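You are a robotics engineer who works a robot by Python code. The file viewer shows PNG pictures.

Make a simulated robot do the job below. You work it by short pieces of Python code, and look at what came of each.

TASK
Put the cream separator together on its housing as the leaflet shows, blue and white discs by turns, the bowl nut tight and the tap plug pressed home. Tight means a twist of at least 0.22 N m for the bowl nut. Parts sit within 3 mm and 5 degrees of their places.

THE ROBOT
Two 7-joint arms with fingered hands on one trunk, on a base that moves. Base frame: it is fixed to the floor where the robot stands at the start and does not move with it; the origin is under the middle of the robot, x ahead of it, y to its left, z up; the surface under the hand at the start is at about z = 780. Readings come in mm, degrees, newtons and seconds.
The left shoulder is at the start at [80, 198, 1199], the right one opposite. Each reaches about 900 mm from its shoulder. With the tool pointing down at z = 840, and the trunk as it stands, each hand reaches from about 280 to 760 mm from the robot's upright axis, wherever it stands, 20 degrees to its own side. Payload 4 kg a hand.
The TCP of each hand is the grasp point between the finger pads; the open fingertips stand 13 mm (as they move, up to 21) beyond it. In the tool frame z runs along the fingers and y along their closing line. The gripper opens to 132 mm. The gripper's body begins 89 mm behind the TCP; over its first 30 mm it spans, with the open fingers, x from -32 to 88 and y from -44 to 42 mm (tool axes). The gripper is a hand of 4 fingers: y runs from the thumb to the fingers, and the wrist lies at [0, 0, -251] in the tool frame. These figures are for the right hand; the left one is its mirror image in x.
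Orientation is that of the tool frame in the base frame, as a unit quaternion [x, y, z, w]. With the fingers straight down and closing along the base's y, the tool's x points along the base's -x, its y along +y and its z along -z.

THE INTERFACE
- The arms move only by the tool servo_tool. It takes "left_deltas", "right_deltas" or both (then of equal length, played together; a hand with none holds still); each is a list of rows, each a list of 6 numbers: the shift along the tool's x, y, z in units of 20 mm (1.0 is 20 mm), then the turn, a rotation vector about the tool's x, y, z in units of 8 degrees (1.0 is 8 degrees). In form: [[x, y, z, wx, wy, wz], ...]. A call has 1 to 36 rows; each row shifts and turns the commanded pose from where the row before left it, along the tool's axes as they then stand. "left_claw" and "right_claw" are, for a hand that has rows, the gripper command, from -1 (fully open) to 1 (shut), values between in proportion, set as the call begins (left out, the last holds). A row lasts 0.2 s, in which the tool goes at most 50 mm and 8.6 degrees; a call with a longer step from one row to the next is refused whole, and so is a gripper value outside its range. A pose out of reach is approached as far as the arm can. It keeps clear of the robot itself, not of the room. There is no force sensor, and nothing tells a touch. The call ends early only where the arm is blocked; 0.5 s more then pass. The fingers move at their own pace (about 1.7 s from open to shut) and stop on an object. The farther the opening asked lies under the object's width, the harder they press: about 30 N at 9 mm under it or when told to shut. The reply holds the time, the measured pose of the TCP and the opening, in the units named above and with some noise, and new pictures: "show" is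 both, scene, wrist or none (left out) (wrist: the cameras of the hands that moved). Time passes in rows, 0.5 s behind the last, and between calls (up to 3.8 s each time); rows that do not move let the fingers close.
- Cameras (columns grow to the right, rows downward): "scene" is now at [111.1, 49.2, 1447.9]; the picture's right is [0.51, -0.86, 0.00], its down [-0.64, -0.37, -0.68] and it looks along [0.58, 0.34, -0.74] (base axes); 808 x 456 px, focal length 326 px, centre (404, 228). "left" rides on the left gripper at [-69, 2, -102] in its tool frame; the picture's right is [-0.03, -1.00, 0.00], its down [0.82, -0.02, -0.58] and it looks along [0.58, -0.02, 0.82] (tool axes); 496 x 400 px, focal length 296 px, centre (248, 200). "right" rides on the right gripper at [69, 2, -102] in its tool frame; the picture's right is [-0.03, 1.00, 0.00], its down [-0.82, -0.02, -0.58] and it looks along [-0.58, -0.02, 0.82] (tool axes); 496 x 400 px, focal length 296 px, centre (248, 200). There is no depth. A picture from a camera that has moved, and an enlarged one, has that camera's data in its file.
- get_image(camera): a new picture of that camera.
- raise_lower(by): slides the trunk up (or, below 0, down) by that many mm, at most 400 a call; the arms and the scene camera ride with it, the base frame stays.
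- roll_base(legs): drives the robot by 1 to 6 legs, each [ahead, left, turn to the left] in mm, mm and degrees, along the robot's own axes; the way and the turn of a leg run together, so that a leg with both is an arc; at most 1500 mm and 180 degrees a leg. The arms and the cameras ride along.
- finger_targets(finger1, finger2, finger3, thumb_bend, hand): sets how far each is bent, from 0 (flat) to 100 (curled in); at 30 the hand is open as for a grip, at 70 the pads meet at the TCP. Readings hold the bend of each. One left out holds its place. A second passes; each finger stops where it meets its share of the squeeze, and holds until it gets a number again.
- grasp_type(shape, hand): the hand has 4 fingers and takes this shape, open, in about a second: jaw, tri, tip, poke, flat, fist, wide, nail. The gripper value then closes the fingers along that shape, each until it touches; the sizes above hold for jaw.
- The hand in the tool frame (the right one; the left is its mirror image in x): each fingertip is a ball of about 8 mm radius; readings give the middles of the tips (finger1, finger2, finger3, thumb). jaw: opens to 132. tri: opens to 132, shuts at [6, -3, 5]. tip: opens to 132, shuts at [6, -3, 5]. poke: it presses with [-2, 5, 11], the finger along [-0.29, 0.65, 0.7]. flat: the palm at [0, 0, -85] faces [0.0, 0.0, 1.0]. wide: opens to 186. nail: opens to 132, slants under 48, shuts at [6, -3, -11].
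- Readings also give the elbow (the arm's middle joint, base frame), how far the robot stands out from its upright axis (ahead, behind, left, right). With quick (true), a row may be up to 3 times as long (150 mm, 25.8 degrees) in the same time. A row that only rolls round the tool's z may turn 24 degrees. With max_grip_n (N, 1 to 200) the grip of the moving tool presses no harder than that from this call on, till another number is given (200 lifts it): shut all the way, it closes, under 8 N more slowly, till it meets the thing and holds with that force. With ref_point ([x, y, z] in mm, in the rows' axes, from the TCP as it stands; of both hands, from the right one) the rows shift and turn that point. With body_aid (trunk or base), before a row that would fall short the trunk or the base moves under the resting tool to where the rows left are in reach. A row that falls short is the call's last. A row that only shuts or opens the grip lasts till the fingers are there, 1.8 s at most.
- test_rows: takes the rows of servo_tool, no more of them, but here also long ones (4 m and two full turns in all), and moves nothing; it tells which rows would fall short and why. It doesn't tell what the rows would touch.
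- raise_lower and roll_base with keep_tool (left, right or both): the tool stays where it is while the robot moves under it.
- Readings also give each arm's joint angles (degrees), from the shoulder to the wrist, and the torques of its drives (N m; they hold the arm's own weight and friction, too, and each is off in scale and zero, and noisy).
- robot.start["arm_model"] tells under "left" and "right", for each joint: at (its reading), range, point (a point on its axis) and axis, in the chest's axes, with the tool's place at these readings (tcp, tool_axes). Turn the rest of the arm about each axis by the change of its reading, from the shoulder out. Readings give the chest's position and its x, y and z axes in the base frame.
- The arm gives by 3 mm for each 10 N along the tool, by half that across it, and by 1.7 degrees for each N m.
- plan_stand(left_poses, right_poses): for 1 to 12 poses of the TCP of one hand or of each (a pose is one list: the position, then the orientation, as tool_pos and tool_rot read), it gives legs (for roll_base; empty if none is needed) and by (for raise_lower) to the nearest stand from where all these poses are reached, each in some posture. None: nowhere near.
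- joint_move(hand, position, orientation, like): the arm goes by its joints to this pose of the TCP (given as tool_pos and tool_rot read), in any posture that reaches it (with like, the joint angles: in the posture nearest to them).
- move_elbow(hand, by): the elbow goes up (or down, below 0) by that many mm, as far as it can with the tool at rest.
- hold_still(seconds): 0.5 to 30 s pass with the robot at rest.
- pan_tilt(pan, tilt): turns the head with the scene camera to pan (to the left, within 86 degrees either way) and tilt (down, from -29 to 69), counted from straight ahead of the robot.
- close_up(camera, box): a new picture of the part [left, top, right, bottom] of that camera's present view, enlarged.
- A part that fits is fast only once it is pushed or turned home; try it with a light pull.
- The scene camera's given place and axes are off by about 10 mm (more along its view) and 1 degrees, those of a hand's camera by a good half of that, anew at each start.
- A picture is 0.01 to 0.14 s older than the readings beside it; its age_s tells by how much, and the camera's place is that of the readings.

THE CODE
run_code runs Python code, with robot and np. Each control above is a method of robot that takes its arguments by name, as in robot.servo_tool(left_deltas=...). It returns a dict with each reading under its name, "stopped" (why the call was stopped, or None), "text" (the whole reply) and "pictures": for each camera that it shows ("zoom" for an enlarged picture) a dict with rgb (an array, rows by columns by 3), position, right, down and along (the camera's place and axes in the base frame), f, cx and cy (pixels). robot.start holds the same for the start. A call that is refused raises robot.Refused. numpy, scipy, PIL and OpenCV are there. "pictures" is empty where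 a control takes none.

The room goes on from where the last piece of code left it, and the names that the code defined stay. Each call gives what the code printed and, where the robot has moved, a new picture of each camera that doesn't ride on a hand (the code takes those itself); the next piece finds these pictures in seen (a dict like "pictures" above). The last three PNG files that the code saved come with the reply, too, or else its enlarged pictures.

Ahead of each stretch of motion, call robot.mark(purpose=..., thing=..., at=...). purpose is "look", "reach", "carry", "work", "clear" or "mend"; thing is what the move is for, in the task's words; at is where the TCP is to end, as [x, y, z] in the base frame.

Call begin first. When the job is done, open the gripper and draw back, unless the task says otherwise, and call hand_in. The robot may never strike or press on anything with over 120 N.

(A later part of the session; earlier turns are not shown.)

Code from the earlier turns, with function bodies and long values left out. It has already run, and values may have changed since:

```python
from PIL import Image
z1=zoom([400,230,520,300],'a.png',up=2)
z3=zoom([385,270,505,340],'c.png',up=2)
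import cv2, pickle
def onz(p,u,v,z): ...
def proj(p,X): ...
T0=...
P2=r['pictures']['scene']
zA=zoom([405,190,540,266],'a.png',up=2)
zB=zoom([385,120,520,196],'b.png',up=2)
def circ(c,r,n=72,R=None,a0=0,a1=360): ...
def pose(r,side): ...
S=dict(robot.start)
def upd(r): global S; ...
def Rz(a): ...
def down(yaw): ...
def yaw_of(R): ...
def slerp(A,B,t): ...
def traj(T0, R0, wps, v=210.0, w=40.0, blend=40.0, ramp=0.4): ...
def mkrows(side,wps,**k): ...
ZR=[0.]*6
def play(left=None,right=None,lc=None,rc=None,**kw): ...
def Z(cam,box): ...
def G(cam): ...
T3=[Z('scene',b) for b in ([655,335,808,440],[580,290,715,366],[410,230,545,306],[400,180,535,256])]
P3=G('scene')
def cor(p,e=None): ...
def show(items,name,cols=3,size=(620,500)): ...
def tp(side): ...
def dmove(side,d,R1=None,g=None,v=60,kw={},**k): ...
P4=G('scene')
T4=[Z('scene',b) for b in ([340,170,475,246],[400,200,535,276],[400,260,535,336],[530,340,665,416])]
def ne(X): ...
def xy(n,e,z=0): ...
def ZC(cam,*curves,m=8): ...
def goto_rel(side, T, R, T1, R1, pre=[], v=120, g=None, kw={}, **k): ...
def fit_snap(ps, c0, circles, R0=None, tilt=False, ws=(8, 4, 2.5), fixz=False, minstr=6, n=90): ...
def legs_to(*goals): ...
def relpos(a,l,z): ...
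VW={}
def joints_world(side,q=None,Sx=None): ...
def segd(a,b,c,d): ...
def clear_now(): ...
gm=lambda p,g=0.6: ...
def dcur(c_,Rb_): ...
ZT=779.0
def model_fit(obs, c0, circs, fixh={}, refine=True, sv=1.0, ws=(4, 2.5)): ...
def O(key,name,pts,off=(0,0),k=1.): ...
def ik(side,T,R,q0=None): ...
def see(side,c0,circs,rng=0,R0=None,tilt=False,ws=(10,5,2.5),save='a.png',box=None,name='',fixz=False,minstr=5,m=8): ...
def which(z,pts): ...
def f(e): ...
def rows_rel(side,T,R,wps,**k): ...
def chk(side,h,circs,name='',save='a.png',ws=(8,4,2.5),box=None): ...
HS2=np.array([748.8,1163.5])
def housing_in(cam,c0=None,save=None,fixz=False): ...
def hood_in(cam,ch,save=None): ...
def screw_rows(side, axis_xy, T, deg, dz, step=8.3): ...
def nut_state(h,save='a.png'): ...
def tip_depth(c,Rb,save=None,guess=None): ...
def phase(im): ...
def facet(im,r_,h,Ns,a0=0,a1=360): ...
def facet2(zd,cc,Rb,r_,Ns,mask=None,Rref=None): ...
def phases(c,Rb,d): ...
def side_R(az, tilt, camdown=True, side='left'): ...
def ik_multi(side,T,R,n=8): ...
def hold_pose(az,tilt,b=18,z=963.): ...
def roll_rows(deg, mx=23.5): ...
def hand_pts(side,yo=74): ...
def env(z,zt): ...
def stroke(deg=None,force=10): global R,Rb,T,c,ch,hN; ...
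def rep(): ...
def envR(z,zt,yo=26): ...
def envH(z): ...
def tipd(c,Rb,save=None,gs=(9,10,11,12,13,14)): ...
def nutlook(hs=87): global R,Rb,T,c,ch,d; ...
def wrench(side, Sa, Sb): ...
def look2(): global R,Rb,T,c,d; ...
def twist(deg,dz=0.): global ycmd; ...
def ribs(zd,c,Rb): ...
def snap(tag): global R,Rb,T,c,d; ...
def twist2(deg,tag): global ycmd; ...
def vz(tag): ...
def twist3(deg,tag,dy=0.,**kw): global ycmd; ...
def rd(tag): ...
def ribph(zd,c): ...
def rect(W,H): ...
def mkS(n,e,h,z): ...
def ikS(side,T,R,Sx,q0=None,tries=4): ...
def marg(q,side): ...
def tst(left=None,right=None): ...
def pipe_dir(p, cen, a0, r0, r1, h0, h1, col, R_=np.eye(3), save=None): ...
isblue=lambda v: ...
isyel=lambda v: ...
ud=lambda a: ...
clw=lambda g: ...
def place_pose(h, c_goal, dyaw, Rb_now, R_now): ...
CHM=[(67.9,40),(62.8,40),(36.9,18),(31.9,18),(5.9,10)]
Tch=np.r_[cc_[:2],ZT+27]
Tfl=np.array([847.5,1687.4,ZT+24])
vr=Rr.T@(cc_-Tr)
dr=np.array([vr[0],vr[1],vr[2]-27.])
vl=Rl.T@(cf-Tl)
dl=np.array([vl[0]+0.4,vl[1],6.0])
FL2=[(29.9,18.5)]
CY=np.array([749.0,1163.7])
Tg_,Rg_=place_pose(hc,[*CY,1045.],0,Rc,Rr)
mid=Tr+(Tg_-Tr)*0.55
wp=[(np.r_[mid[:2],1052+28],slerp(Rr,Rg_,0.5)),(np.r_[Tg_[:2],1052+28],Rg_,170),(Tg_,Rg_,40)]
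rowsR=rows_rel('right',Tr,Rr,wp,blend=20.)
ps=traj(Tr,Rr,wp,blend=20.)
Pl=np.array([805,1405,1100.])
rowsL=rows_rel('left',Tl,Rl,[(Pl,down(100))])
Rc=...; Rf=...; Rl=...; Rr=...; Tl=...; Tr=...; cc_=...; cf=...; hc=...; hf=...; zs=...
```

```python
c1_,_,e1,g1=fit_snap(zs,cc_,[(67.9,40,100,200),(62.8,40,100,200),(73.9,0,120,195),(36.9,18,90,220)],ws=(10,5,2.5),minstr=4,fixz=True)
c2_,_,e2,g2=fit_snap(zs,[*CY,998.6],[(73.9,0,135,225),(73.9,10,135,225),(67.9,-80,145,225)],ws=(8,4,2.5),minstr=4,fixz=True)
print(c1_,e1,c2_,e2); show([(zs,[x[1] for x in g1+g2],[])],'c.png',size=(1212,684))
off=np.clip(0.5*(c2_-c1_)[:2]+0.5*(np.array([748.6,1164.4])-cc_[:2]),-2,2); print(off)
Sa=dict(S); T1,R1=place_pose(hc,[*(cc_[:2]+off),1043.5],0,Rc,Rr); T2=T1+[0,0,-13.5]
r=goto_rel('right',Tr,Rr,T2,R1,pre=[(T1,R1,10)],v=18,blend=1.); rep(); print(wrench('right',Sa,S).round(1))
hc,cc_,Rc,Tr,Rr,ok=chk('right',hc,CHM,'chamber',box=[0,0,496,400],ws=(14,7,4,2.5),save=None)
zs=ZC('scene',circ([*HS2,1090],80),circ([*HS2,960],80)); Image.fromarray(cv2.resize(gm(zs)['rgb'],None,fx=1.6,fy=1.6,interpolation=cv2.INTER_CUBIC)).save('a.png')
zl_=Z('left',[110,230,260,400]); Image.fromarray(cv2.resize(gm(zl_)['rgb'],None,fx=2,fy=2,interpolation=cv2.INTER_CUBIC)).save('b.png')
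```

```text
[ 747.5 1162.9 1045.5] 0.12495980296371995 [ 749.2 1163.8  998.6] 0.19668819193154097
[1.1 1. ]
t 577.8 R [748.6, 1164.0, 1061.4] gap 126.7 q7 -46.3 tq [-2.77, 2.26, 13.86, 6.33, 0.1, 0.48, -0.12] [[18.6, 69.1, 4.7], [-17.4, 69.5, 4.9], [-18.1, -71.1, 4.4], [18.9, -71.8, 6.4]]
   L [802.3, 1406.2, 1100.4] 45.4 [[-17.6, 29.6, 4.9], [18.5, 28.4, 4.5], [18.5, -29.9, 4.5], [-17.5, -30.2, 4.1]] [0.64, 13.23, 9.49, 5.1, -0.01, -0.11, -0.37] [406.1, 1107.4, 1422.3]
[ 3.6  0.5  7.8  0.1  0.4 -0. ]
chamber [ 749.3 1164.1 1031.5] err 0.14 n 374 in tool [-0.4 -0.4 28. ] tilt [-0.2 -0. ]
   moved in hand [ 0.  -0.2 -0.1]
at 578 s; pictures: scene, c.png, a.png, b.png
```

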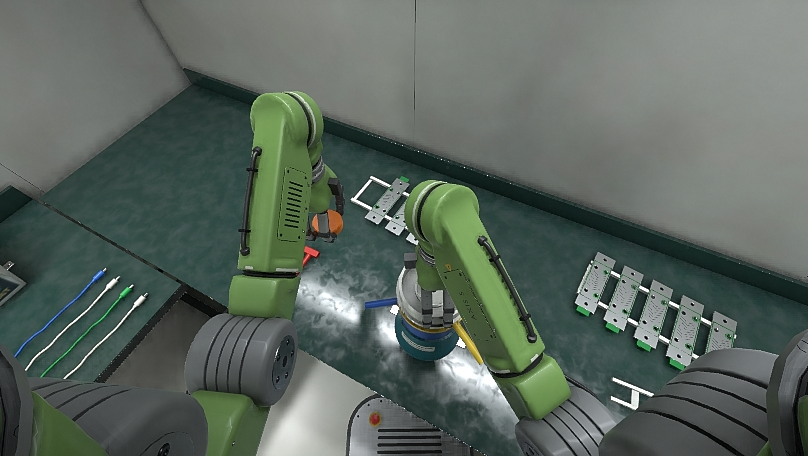

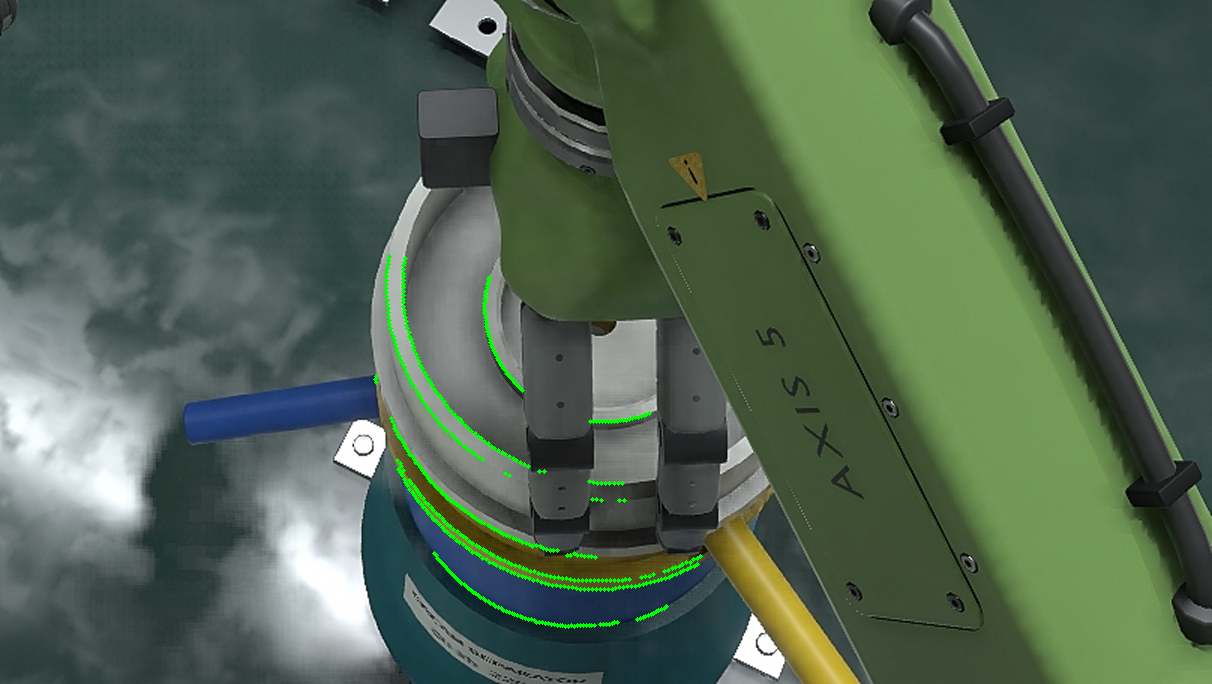

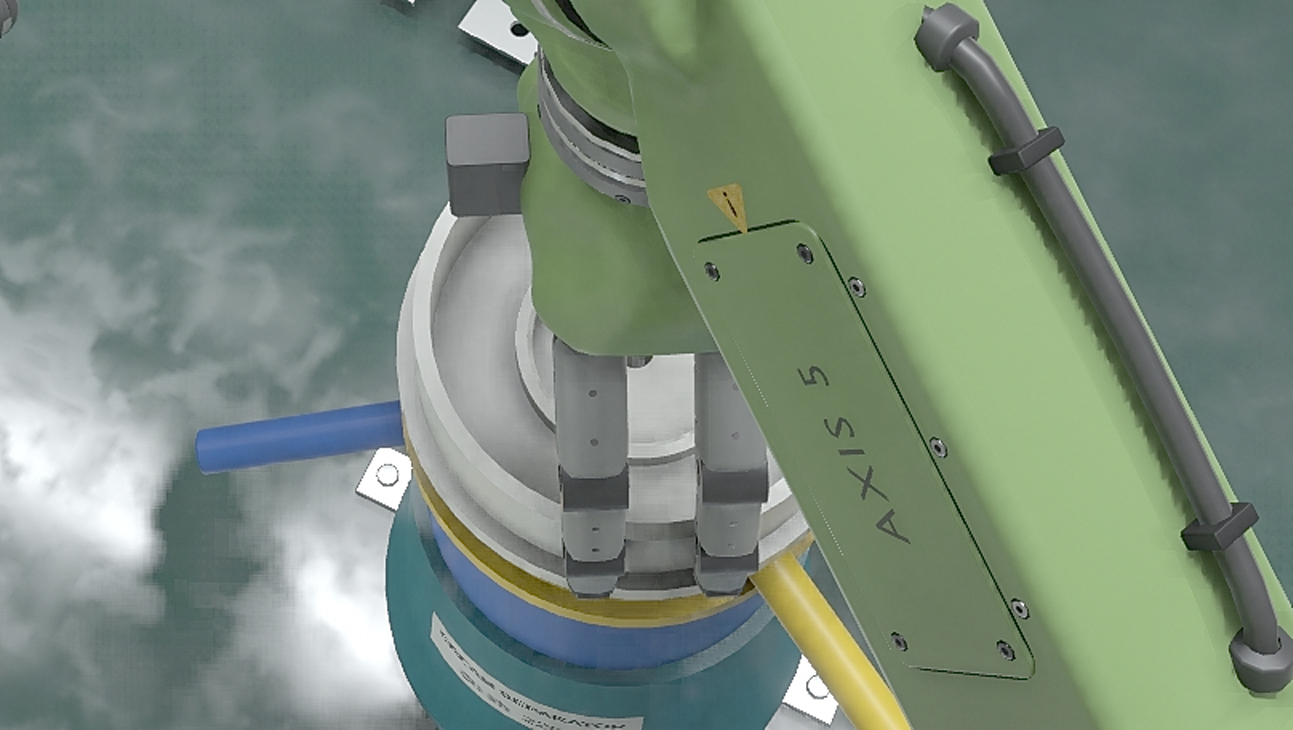

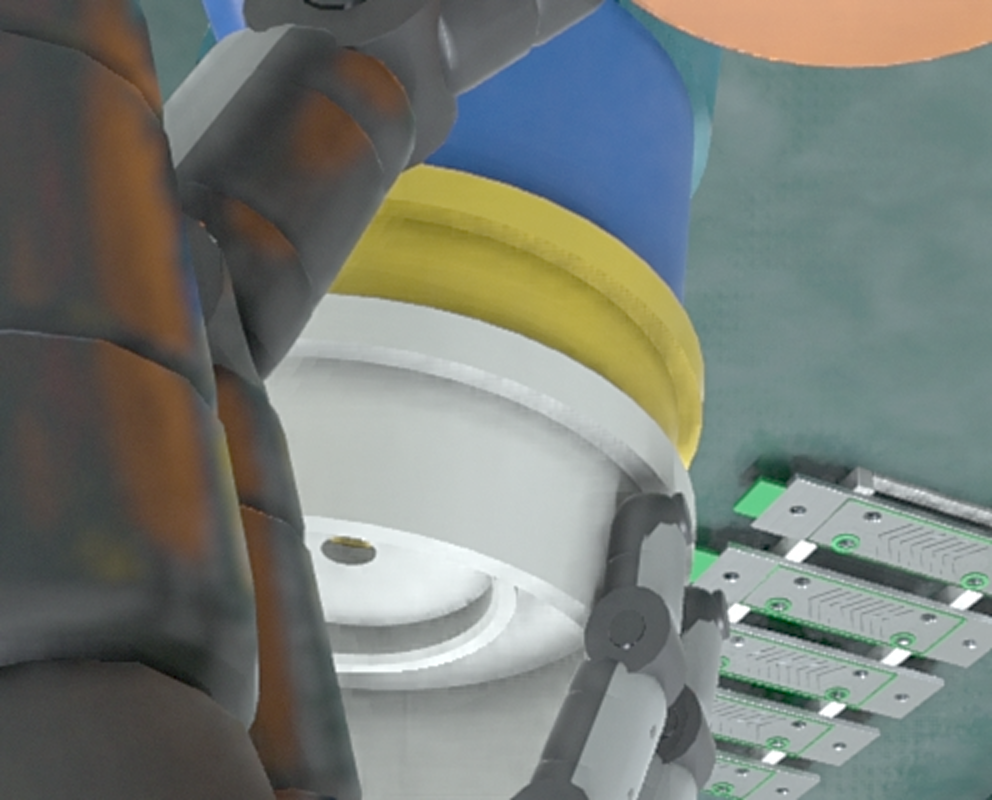

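```python
Ts,Rs=pose(S,'right'); Ppark=relpos(440,-400,1095)
rowsR=[ZR]*2+mkrows('right',[(Ts+[0,0,30]+ud(-70)*25,Rs,110),(Ts+[0,0,33]+ud(-70)*150,Rs),(Ppark,down(105))],blend=30.)
Tl,Rl=tp('left'); hf=(hf[0],Rl.T@np.eye(3))
Tg_=np.r_[749.2,1164.0,1032.3+18+6+17.3]; Rg_=down(112)
wp=[(np.r_[Tg_[:2],1099],Rg_,190),(Tg_,Rg_,60)]
rowsL=[ZR]*6+rows_rel('left',Tl,Rl,wp,blend=12.)
if tst(rowsL,rowsR):
    robot.mark(purpose='clear',thing='float chamber',at=[float(x) for x in Ppark])
    r=play(right=rowsR,rc=clw(160)) if False else None
    robot.mark(purpose='carry',thing='float (right hand lets go of the float chamber)',at=[float(x) for x in Tg_-[0,0,10]])
    r=play(left=rowsL,right=rowsR,rc=clw(160)); rep()
    hf,cf,Rf,Tl,Rl,ok=chk('left',hf,FL2,'float',save=None,ws=(14,7,4,2.5))
    cc2,_,Tl,Rl=see('left',[749.2,1164,1032.3],[(67.9,40),(62.8,40),(36.9,18)],rng=4,name='chamber',ws=(8,4,2.5),save='a.png',minstr=4,box=[0,0,496,400])
    print('float - chamber',(cf-cc2).round(1))
```

```text
17 rows: left hand would fall short: row 10, 12 (row 10: joint 3, 6 at its end (1 is at the shoulder); short by 35.0 mm and 2.0 degrees; no clear posture reaches the last pose from here; it does with the base -71.0 mm ahead and -71.0 to the left; it does with the tool turned by [-12.0, -28.0, 0.0] degrees about the base axes; with body_aid the robot looks for a place from which the rows are in reach)
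at 578 s; pictures: scene, 1710_zoom.png
```

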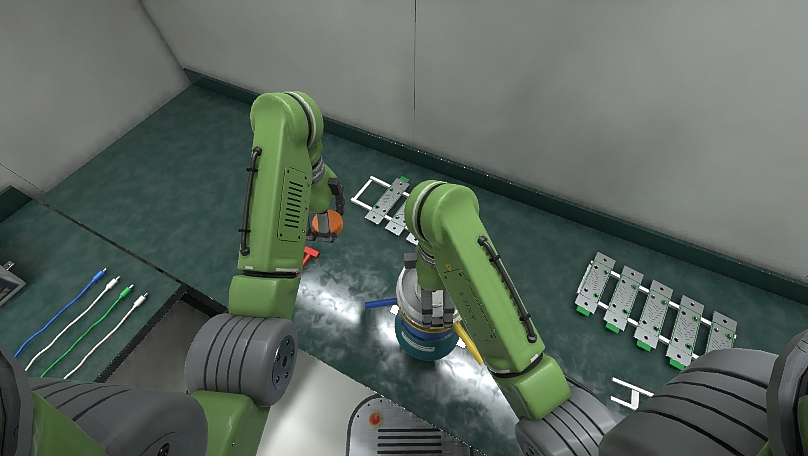

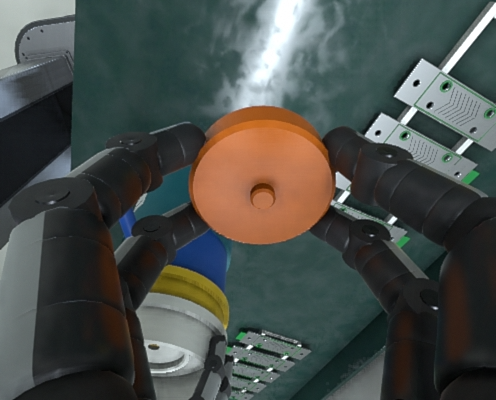

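```python
ks=[k for k in VW if k[0]=='tank']; print(ks)
items=[(gm(VW[k]),[],[]) for k in ks]
for nm,p_ in [('z1',z1),('z3',z3)]+[('T0%d'%i,x) for i,x in enumerate(T0)]+[('T3%d'%i,x) for i,x in enumerate(T3)]+[('T4%d'%i,x) for i,x in enumerate(T4)]+[('zA',zA),('zB',zB),('P2',P2),('P3',P3),('P4',P4)]:
    uv=proj(p_,np.array([[923,84,840.]]))[0]
    if -50<uv[0]<858 and -50<uv[1]<500: print(nm,uv.round()); items.append((gm(dict(p_,cam='scene')),[],[]))
show(items[:6],'a.png',cols=2,size=(808,456))
if len(items)>6: show(items[6:],'b.png',cols=2,size=(808,456))
```

```text
[('tank', 's2'), ('tank', 's5'), ('tank', 's6')]
T03 [578. 338.]
T30 [418. 326.]
P2 [804. 392.]
P3 [718. 410.]
P4 [687. 454.]
at 578 s; pictures: a.png, b.png
```

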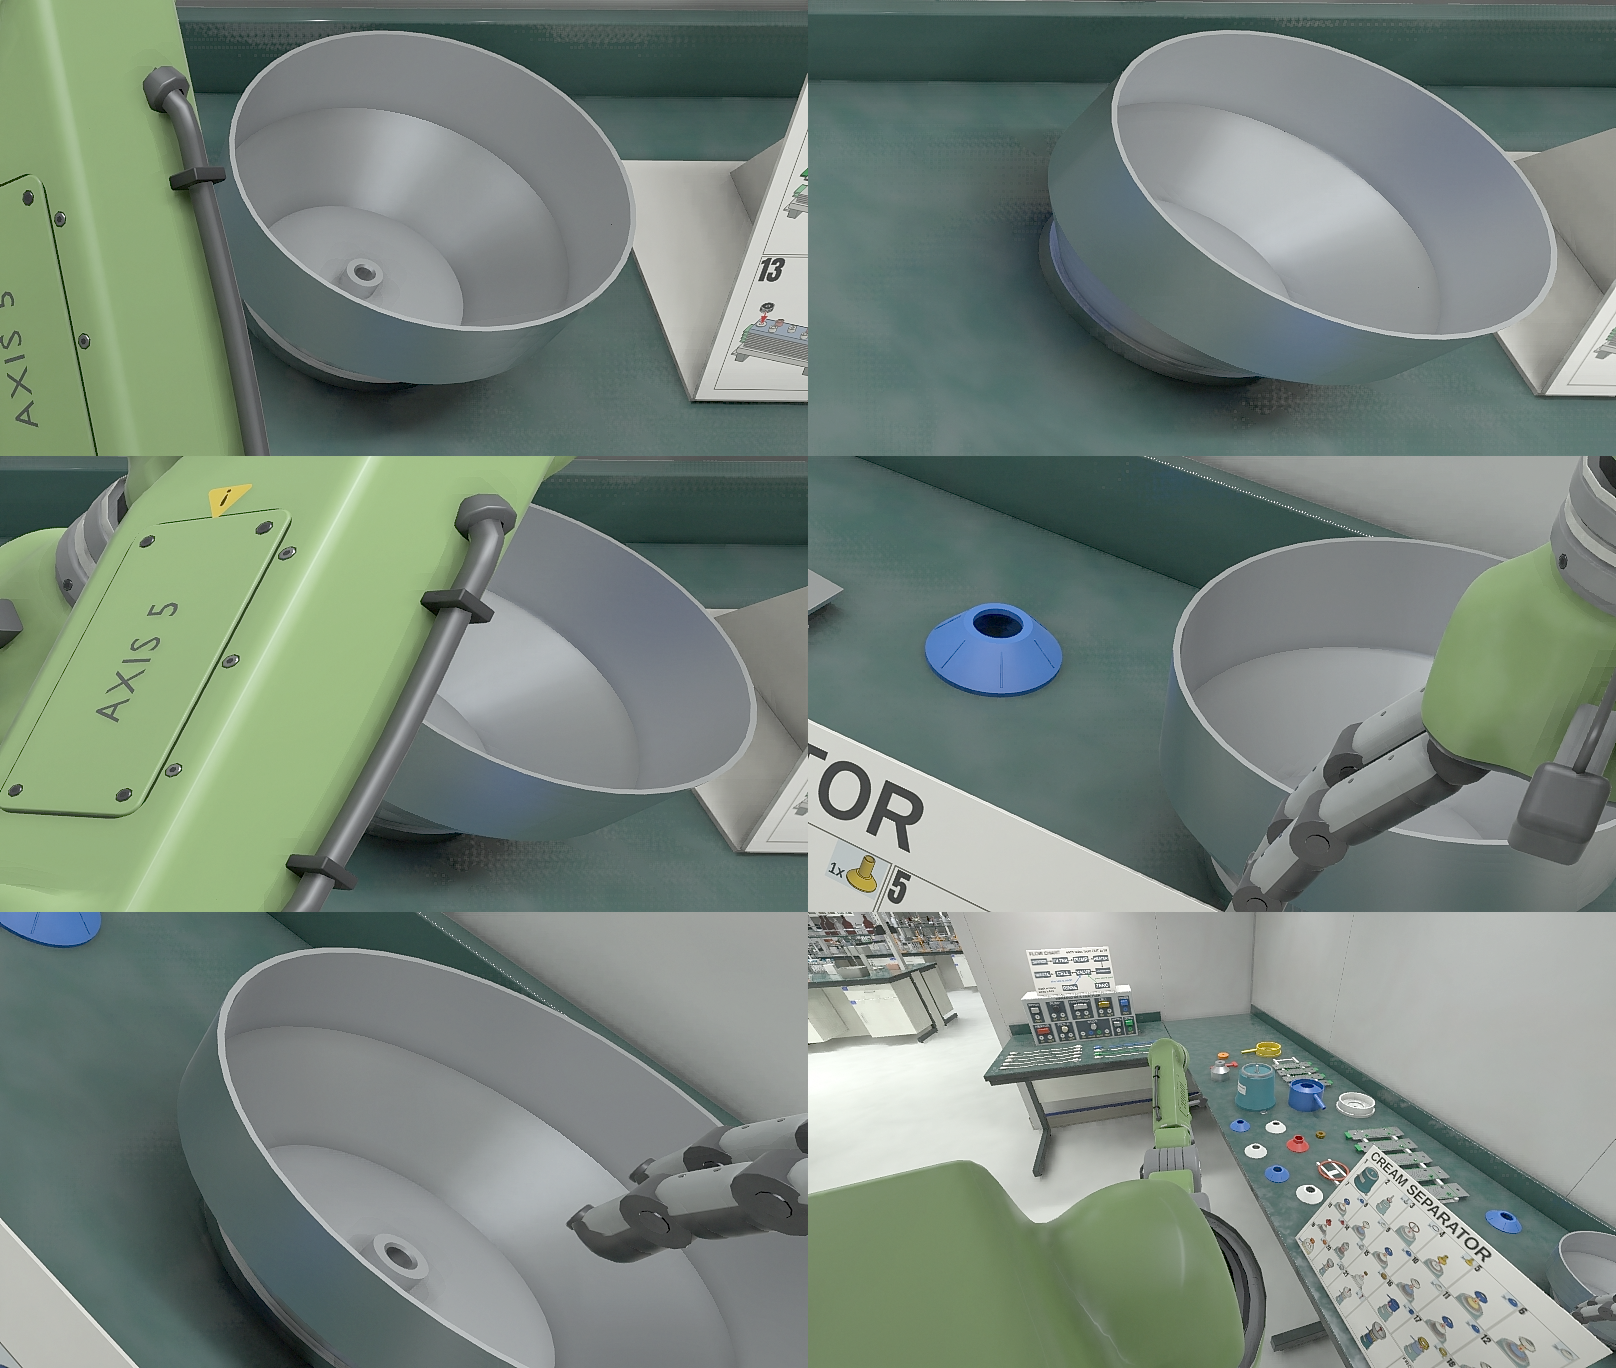

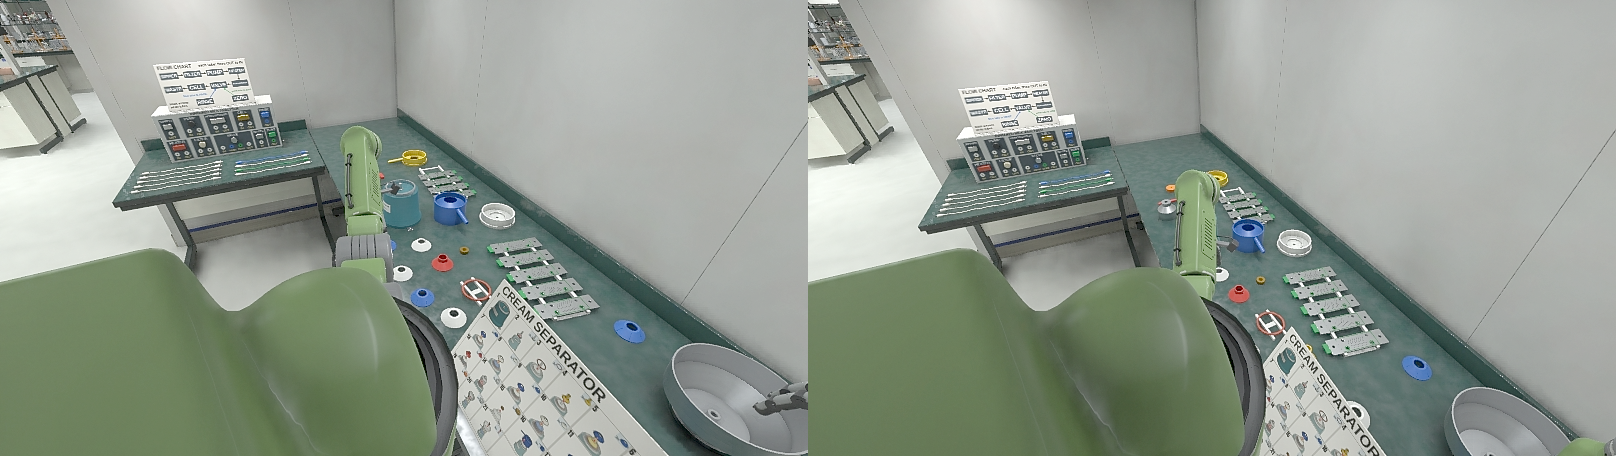

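```python
VW[('tank','t3')]=dict(T3[0],cam='scene')
obs=[O(('tank','s2'),'rimo',[(230,140),(285,58),(385,31),(520,70),(635,210),(580,305),(480,331),(330,287),(250,205)]),
O(('tank','s2'),'junc',[(245,143),(290,116),(350,108),(470,143),(540,200),(569,270)]),
O(('tank','s2'),'floor',[(290,218),(335,206),(410,226),(455,275),(463,305)]),
O(('tank','s2'),'noz',[(347,270),(362,259),(382,275),(368,288)]),
O(('tank','s2'),'bore',[(354,271),(364,264),(375,274),(366,281)]),
O(('tank','s5'),'rimo',[(1112,105),(1150,47),(1230,31),(1400,80),(1530,180),(1555,245),(1500,325),(1430,337),(1250,285),(1135,175)],off=(808,0)),
O(('tank','s5'),'junc',[(1125,107),(1180,104),(1300,140),(1400,215),(1440,295)],off=(808,0)),
O(('tank','s5'),'floor',[(1170,203),(1230,230),(1280,280)],off=(808,0)),
O(('tank','s5'),'skb',[(1039,245),(1050,283),(1100,340),(1160,373),(1210,385)],off=(808,0)),
O(('tank','s2'),'skb',[(280,355),(320,379),(370,390)]),
O(('tank','t3'),'rimo',[(217,1030),(250,968),(345,949),(520,990),(700,1095),(260,1160),(380,1280),(470,1340)],off=(0,912)),
O(('tank','t3'),'junc',[(240,1038),(300,1027),(450,1062),(580,1135),(700,1250)],off=(0,912)),
O(('tank','t3'),'floor',[(270,1152),(310,1145),(420,1180),(510,1250),(553,1335)],off=(0,912)),
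O(('tank','t3'),'noz',[(373,1246),(392,1234),(425,1265),(408,1279)],off=(0,912)),
O(('tank','t3'),'bore',[(384,1250),(395,1243),(415,1262),(405,1270)],off=(0,912))]
cT,TK=model_fit(obs,np.array([923.4,83.6]),{'rimo':(113.6,118),'junc':(110,65),'floor':(62,12),'noz':(11,22),'bore':(6.5,22),'skb':(74,0)},fixh={'skb':0})
print(ne(cT))
cur=[circ([*cT,ZT+h],r_,150) for r_,h in TK.values()]
show([(gm(VW[('tank',k)]),[],cur) for k in ('s2','s5','t3')],'a.png',cols=2,size=(808,456))
q=cor(VW[('tank','s2')])
for nm,(u_,v_) in {'leaf2 front-left':(694,400),'leaf2 base left':(630,243),'leaf2 back':(625,160),'ledge':(700,98)}.items(): X=onz(q,u_,v_,ZT); print(nm,X.round(),ne(X).round())
```

```text
centre [920.8  82.3] {'rimo': (112.9, 119.6), 'junc': (104.8, 59.5), 'floor': (64.9, 9.6), 'noz': (11.0, 23.7), 'bore': (6.6, 23.7), 'skb': (73.8, 0.0)} res 0.10 dv [[-1.5, -0.0, -0.0], [0.2, -0.0, -0.8], [-0.1, 2.0, 0.2]]
[906.2 182.8]
leaf2 front-left [814. -95. 779.] [820.  -5.]
leaf2 base left [ 934. -111.  779.] [941.  -8.]
leaf2 back [1002. -140.  779.] [1011.  -29.]
ledge [1047. -215.  779.] [1065.  -99.]
at 578 s; pictures: a.png
```

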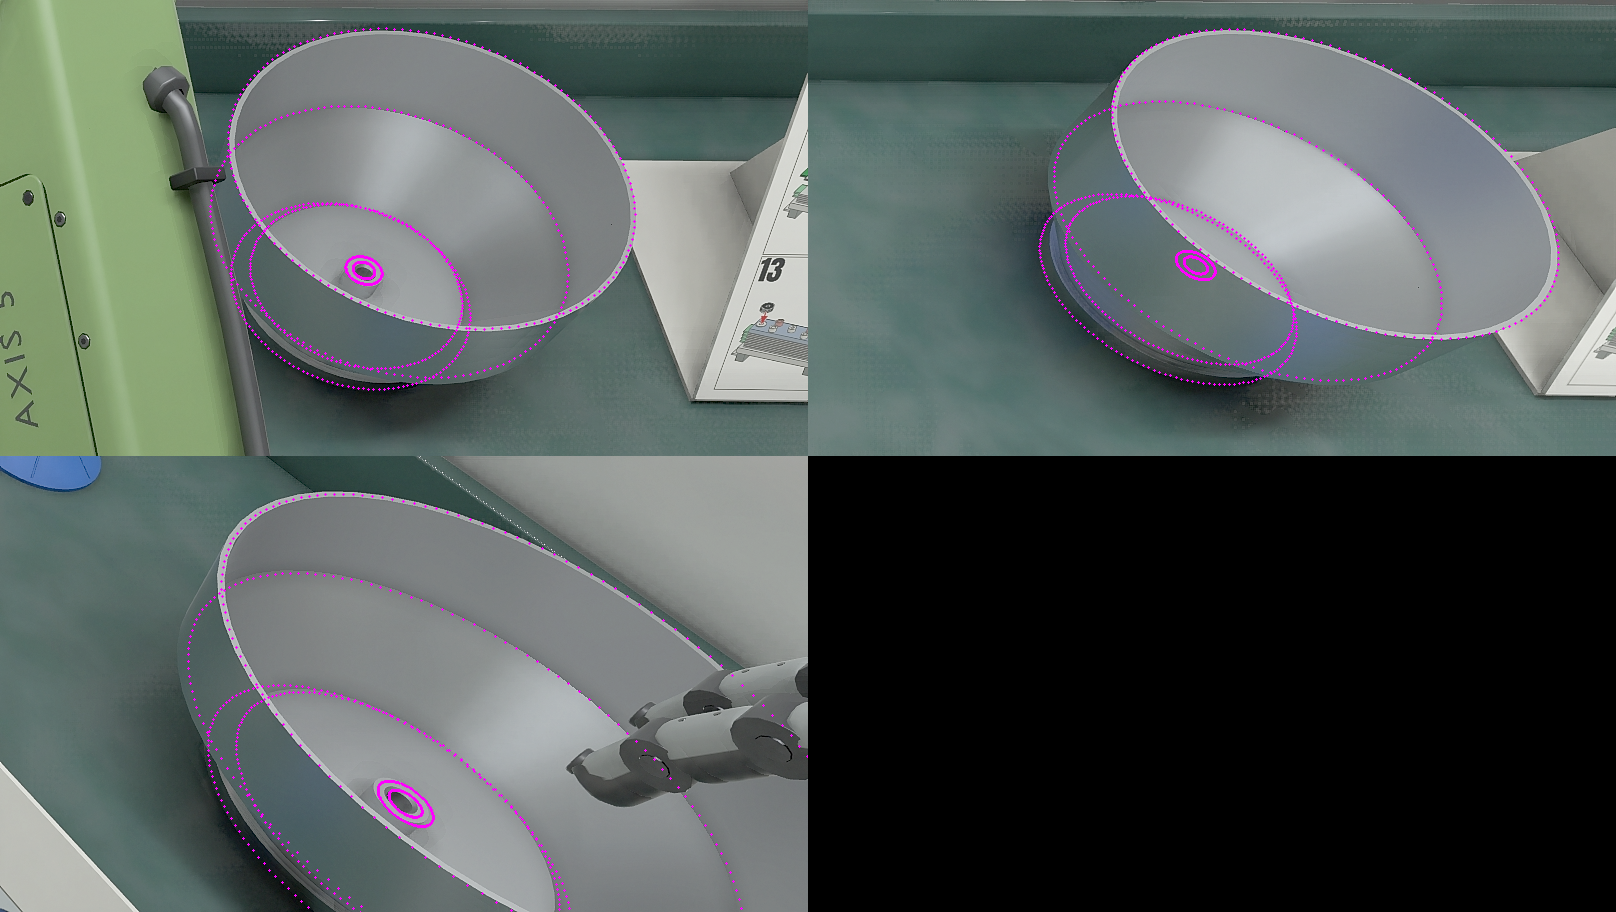

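```python
TKc=np.r_[cT,ZT]
Ts,Rs=pose(S,'right'); Ppark=relpos(470,-380,1110)
rowsR=[ZR]*2+mkrows('right',[(Ts+[0,0,28]+ud(-70)*25,Rs,110),(Ts+[0,0,38]+ud(-65)*170,Rs),(Ppark,down(75))],blend=30.)
Pl=relpos(505,170,1110); rowsL=mkrows('left',[(Pl,down(135),100)])
if tst(rowsL,rowsR):
    robot.mark(purpose='clear',thing='float chamber',at=[float(x) for x in Ppark])
    r=play(left=rowsL,right=rowsR,rc=clw(160)); rep()
    zs=ZC('scene',circ([*HS2,1075],78),circ([*HS2,960],80))
    cs,_,e,g=fit_snap(zs,[749.2,1164,1032.3],CHM,ws=(10,5,2.5),minstr=4,fixz=True); print('scene: chamber',cs,e); show([(gm(zs),[x[1] for x in g],[])],'a.png',size=(1212,684))
    Tl,Rl=pose(S,'left'); x_,y_,h_=S['robot x, y, heading']; rel=Rz(h_).T@(Tl-[x_,y_,0]); print(rel)
    hb_=-8.6; base=np.array([749.2,1164.0,0])-Rz(hb_)@np.r_[rel[:2],0]; stF=(*ne(base),hb_+6.3); print(stF, legs_to(stF))
```

```text
14 rows: right hand would fall short: row 5, 8, 10, 11, 12, 13, 14 (row 5: joint 3, 6 at its end (1 is at the shoulder); short by 10.0 mm and 0.0 degrees; another posture of the arm reaches the last pose; with body_aid the robot looks for a place from which the rows are in reach)
at 578 s; pictures: scene
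```

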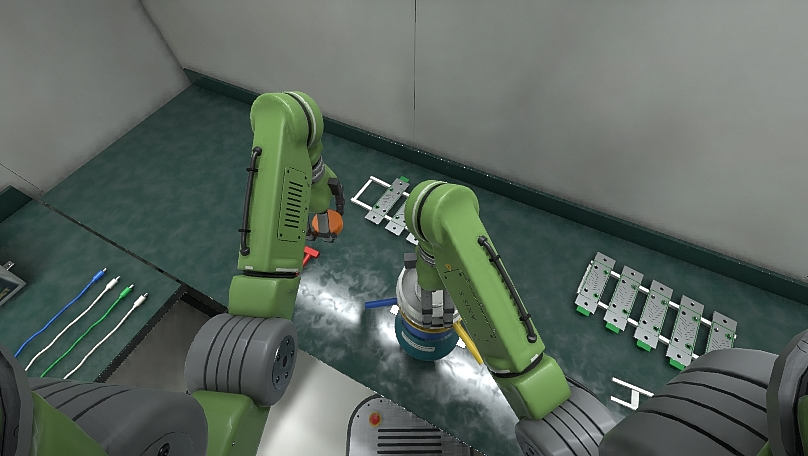

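```python
Ppark=relpos(490,-380,1105)
rowsR=[ZR]*2+mkrows('right',[(Ts+[0,0,24]+ud(-65)*25,Rs,110),(Ts+[0,0,26]+ud(-50)*170,Rs),(Ppark,down(75))],blend=30.)
if tst(rowsL,rowsR):
    robot.mark(purpose='clear',thing='float chamber',at=[float(x) for x in Ppark])
    r=play(left=rowsL,right=rowsR,rc=clw(164)); rep()
    zs=ZC('scene',circ([*HS2,1075],78),circ([*HS2,960],80))
    cs,_,e,g=fit_snap(zs,[749.2,1164,1032.3],CHM,ws=(10,5,2.5),minstr=4,fixz=True); print('scene: chamber',cs,e); show([(gm(zs),[x[1] for x in g],[])],'a.png',size=(1212,684))
    Tl,Rl=pose(S,'left'); x_,y_,h_=S['robot x, y, heading']; rel=Rz(h_).T@(Tl-[x_,y_,0]); print(rel)
    hb_=-8.6; base=np.array([749.2,1164.0,0])-Rz(hb_)@np.r_[rel[:2],0]; stF=(*ne(base),hb_+6.3); print(stF, legs_to(stF))
```

```text
14 rows: every row is in reach
t 581.8 R [991.0, 902.8, 1100.2] gap 165.7 q7 -58.5 tq [-1.75, 14.25, 18.19, 8.3, -0.03, 0.27, -0.19] [[18.6, 89.6, -5.2], [-17.2, 90.2, -5.4], [-17.2, -89.7, -5.2], [19.1, -89.6, -4.3]]
   L [831.8, 1429.1, 1109.8] 45.4 [[-17.6, 29.6, 4.9], [18.5, 28.4, 4.5], [18.5, -29.9, 4.5], [-19.3, -31.6, 4.3]] [0.03, 15.81, 9.77, 5.01, -0.18, 0.03, -0.49] [408.2, 1106.1, 1422.4]
scene: chamber [ 750.  1162.8 1032.3] 0.17991867094388223
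[ 505.8  168.7 1109.8]
(np.float64(104.77864870214657), np.float64(1090.8769792438939), -2.3) [[-187.02146846469822, -18.24363599919111, -27.299999999999997]]
at 582 s; pictures: scene, a.png
```

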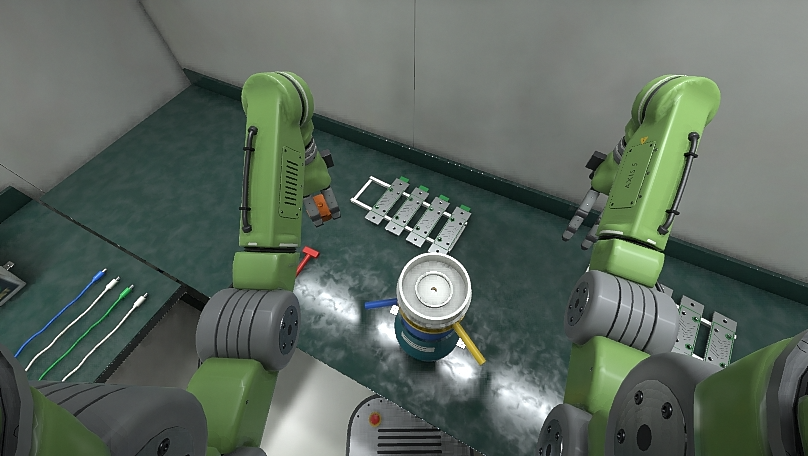

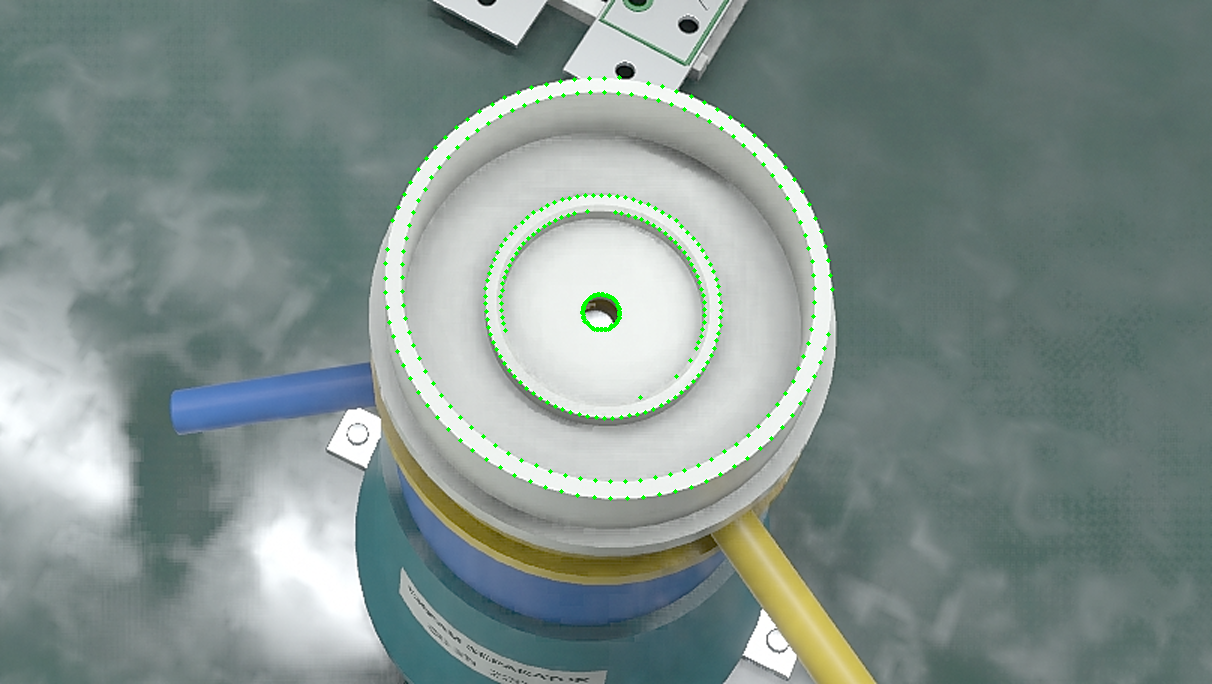

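```python
robot.mark(purpose='carry',thing='float',at=[749.,1164.,1063.])
r=upd(robot.roll_base(legs=legs_to(stF))); print(r['stopped']); rep()
hf,cf,Rf,Tl,Rl,ok=chk('left',hf,FL2,'float',save=None,ws=(14,7,4,2.5))
cc2,_,Tl,Rl=see('left',[749.2,1164,1032.3],[(67.9,40),(62.8,40),(36.9,18)],rng=5,name='chamber',ws=(8,4,2.5),save='a.png',minstr=4,box=[0,0,496,400])
print('float - chamber',(cf-cc2).round(1),yaw_of(Rl),S['left_joint angles'])
```

```text
None
t 584.2 R [647.0, 621.8, 1101.1] gap 165.7 q7 -58.5 tq [-2.61, 15.29, 18.41, 7.52, 0.09, 0.17, -0.27] [[18.6, 89.6, -5.2], [-17.2, 90.2, -5.4], [-17.2, -89.7, -5.2], [19.1, -89.6, -4.3]]
   L [748.5, 1164.1, 1113.0] 45.4 [[-17.6, 29.6, 4.9], [18.5, 28.4, 4.5], [18.5, -29.9, 4.5], [-19.2, -29.4, 4.5]] [1.04, 15.41, 9.64, 4.7, -0.01, -0.13, -0.39] [223.6, 1072.7, 1420.9]
float [ 749.8 1162.5 1094.6] err 0.17 n 76 in tool [-0.2 -0.1 17.6] tilt [-0.4  0.2]
   moved in hand [ 0.2 -0.1  0.2]
chamber [ 751.  1161.2 1035. ] err 0.18 n 153 in tool [ 1.2 -0.5 77.2] tilt [0. 0.]
float - chamber [-1.2  1.3 59.6] 106.94517360948932 [-3.4, -11.3, 86.1, 43.8, 105.4, 164.5, -45.4]
at 584 s; pictures: scene, a.png
```

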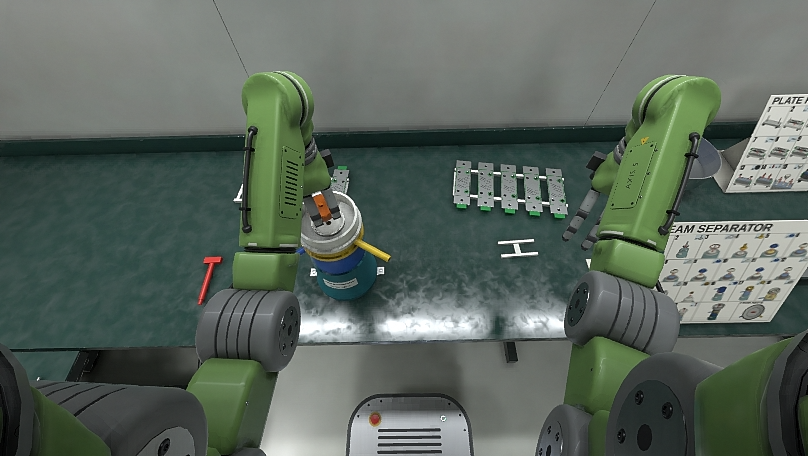

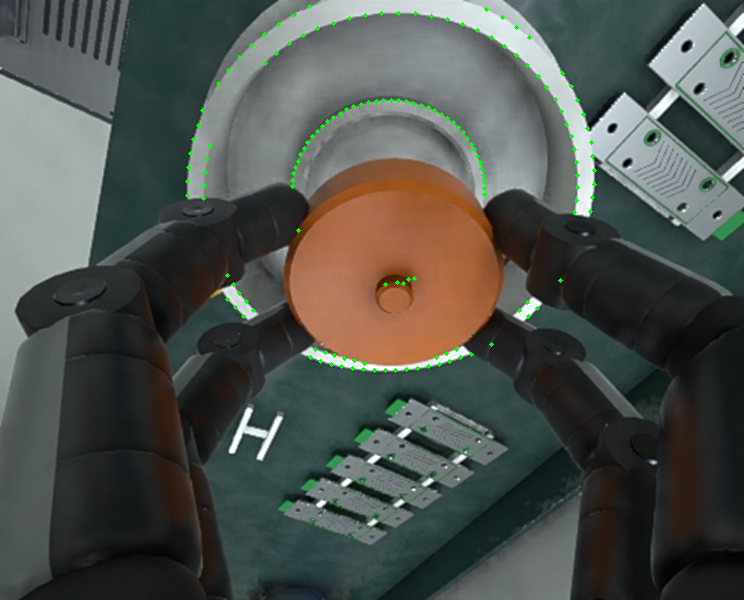

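```python
T1=Tl+np.r_[(cc2-cf)[:2],-25]; T2=Tl+np.r_[(cc2-cf)[:2],15.2-(cf-cc2)[2]]
r=goto_rel('left',Tl,Rl,T2,Rl,pre=[(T1,Rl,70)],v=30,blend=8.); rep()
hf,cf,Rf,Tl,Rl,ok=chk('left',hf,FL2,'float',save=None,ws=(14,7,4,2.5))
cc2,_,Tl,Rl=see('left',cc2,[(67.9,40),(62.8,40),(36.9,18)],rng=4,name='chamber',ws=(8,4,2.5),save='a.png',minstr=4,box=[0,0,496,400])
print('float - chamber',(cf-cc2).round(1))
```

```text
t 586.1 R [650.1, 622.4, 1100.4] gap 165.7 q7 -57.7 tq [-1.41, 13.42, 18.65, 7.64, -0.04, 0.23, -0.27] [[18.6, 89.6, -5.2], [-17.2, 90.2, -5.4], [-17.2, -89.7, -5.2], [19.1, -89.6, -4.3]]
   L [751.9, 1161.4, 1067.3] 45.4 [[-17.6, 29.6, 4.9], [18.5, 28.4, 4.5], [18.5, -29.9, 4.5], [-19.1, -30.6, 4.8]] [0.62, 14.61, 9.85, 5.29, -0.11, -0.04, -0.41] [225.4, 1073.0, 1427.8]
float [ 752.8 1162.3 1049.8] err 0.16 n 83 in tool [-0.2 -0.  17.5] tilt [-0.2  0.3]
   moved in hand [-0.1  0.  -0.1]
chamber [ 750.3 1162.3 1035.1] err 0.22 n 163 in tool [-1.1  2.4 32.2] tilt [0. 0.]
float - chamber [ 2.6  0.  14.7]
at 586 s; pictures: scene, a.png
```

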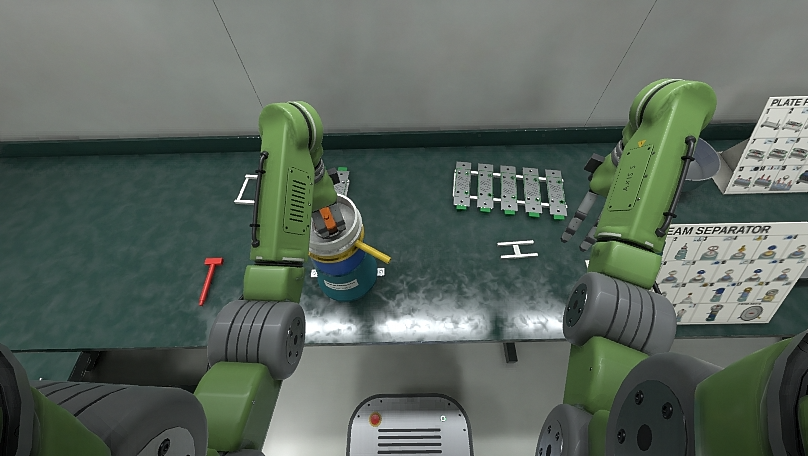

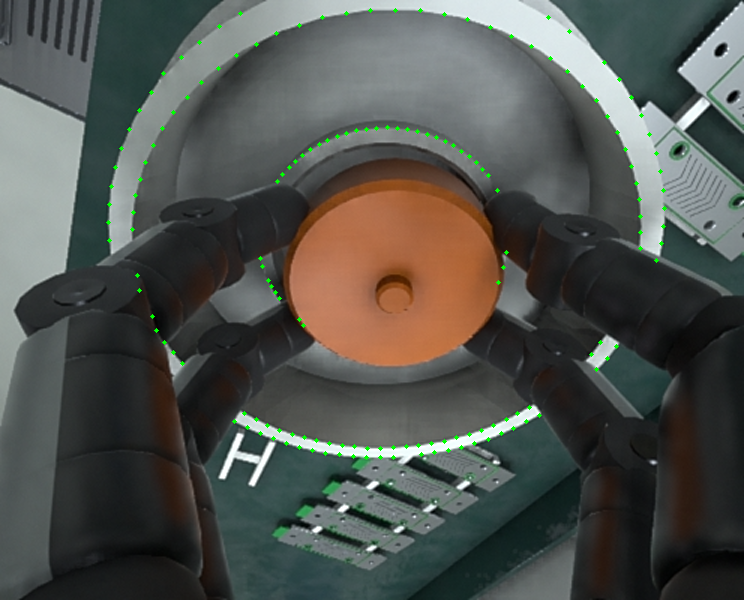

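```python
r=dmove('left',[-2.4,0,-1.0],v=12)
hf,cf,Rf,Tl,Rl,ok=chk('left',hf,FL2,'float',save=None,ws=(14,7,4,2.5))
cc2,_,Tl,Rl=see('left',cc2,[(67.9,40),(62.8,40),(36.9,18)],rng=4,name='chamber',ws=(8,4,2.5),save=None,minstr=4,box=[0,0,496,400])
print('float - chamber',(cf-cc2).round(1))
if np.linalg.norm((cf-cc2)[:2])<1.6:
    Ts,Rs=pose(S,'left'); robot.mark(purpose='clear',thing='float',at=[float(x) for x in Ts+[0,0,42]])
    r=play(left=[ZR]*2+mkrows('left',[(Ts+[0,0,42],Rs,80)]),lc=clw(58)); rep()
    cf,Rf,Tl,Rl=see('left',cc2+[0,0,10],FL2,rng=4,name='float',ws=(8,4,2.5),save=None,tilt=True)
    cc2,_,Tl,Rl=see('left',cc2,[(67.9,40),(62.8,40),(36.9,18)],rng=4,name='chamber',ws=(8,4,2.5),save='a.png',minstr=4)
    print('float - chamber',(cf-cc2).round(1))
```

```text
float [ 750.2 1161.2 1049.1] err 0.14 n 80 in tool [-0.2 -0.1 17.5] tilt [-0.   0.1]
   moved in hand [ 0.  -0.1  0. ]
chamber [ 750.5 1161.  1034.6] err 0.20 n 165 in tool [-0.  -0.3 32. ] tilt [0. 0.]
float - chamber [-0.3  0.2 14.6]
t 589.8 R [650.0, 622.4, 1100.4] gap 165.7 q7 -57.7 tq [-2.3, 13.91, 18.59, 7.62, 0.04, 0.22, -0.12] [[18.6, 89.6, -5.2], [-17.2, 90.2, -5.4], [-17.2, -89.7, -5.2], [19.1, -89.6, -4.3]]
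   L [749.6, 1162.7, 1106.8] 59.5 [[-17.8, 37.5, 5.0], [18.2, 37.2, 4.5], [18.0, -37.0, 5.2], [-18.5, -36.5, 5.0]] [0.08, 15.48, 9.37, 4.64, -0.08, -0.01, -0.38] [225.2, 1073.0, 1427.8]
float [ 750.3 1161.9 1043.5] err 0.11 n 83 in tool [ 0.3  0.2 63.1] tilt [0.1 0.1]
chamber [ 751.  1162.  1033.9] err 0.22 n 191 in tool [ 0.3 -0.5 72.6] tilt [0. 0.]
float - chamber [-0.7 -0.2  9.5]
at 590 s; pictures: scene, a.png
```

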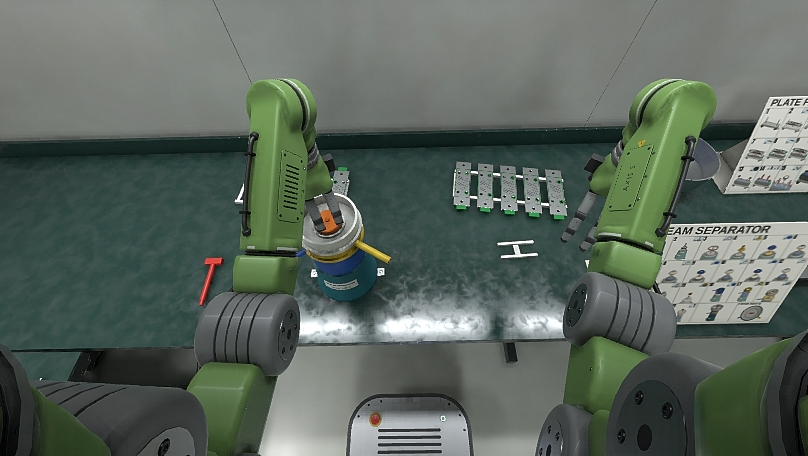

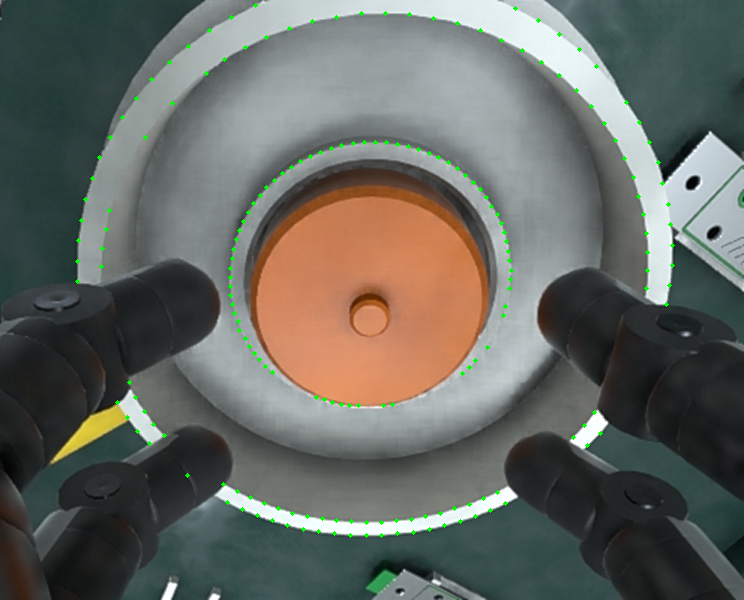

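```python
ps=cor(G('scene'))
for u_,v_ in ((200,346),(330,343),(560,340),(511,361),(511,345)): X=onz(ps,u_,v_,ZT if v_<350 and u_!=511 else 30); print((u_,v_),ne(X).round())
HB=-8.6; SH=25.
def tank_grips(cen,zt,sh=SH,rr=110.0,hb=HB):
    out={}
    for side,sg in (('left',1),('right',-1)):
        a=hb+sg*(90+sh); out[side]=(np.r_[cen[:2],zt]+rr*ud(a),down(a+90 if side=='left' else a+90))
    return out
gp=tank_grips(TKc,ZT+100); print({k:(v[0].round(),round(yaw_of(v[1]))) for k,v in gp.items()})
stT=(255,209,-2.3)
L1_=xy(567,538,1044);L2_=xy(548,118,1044)
for zc in (1428,):
  Sx=mkS(*stT,zc)
  for side,q0 in (('left',[-10,40,0,40,150,95,60]),('right',[-10,40,0,40,150,95,90])):
    for dz in (0,150,300):
        q,e=ikS(side,gp[side][0]+[0,0,dz],gp[side][1],Sx,q0=q0,tries=1); q0=q; J=joints_world(side,q,Sx)
        print(side,dz,q,e,'clear',round(min(segd(J[i],J[i+1],L1_,L2_) for i in (2,3,4))))
gq=tank_grips(np.r_[HS2,0],1066.5+100); Sx=mkS(15,1263,-2.3,1428)
for side,q0 in (('left',[-10,0,85,40,110,160,30]),('right',[-10,0,85,40,110,160,60])):
    for dz in (0,25): print('place',side,dz,ikS(side,gq[side][0]+[0,0,dz],gq[side][1],Sx,q0=q0,tries=1))
```

```text
(200, 346) [ 431. 1622.]
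(330, 343) [ 418. 1279.]
(560, 340) [390. 678.]
(511, 361) [458. 594.]
(511, 345) [529. 577.]
{'left': (array([890., 188., 879.]), -164), 'right': (array([860.,  -9., 879.]), -34)}
left 0 [-10.  37.  -1.  50. 147. 105.  92.] 0.0 clear 128
left 150 [-10.  21.  46.  37. 132. 131.  77.] 0.0 clear 196
left 300 [-10.  28.  70.  15. 118. 150.  63.] 0.0 clear 271
right 0 [-11.  37.  -1.  50. 147. 105.  93.] 0.0 clear 144
right 150 [-11.  22.  43.  40. 131. 133.  77.] 0.0 clear 204
right 300 [-11.  28.  70.  15. 118. 151.  64.] 0.0 clear 286
place left 0 (array([-11.,  11.,  86.,  19., 114., 155.,  60.]), 0.0)
place left 25 (array([-11.,  14.,  88.,  15., 110., 160.,  56.]), 0.0)
place right 0 (array([-12.,  11.,  86.,  19., 114., 155.,  61.]), 0.0)
place right 25 (array([-12.,  14.,  88.,  15., 109., 160.,  56.]), 0.0)
at 590 s; pictures: none, as the robot has not moved
```

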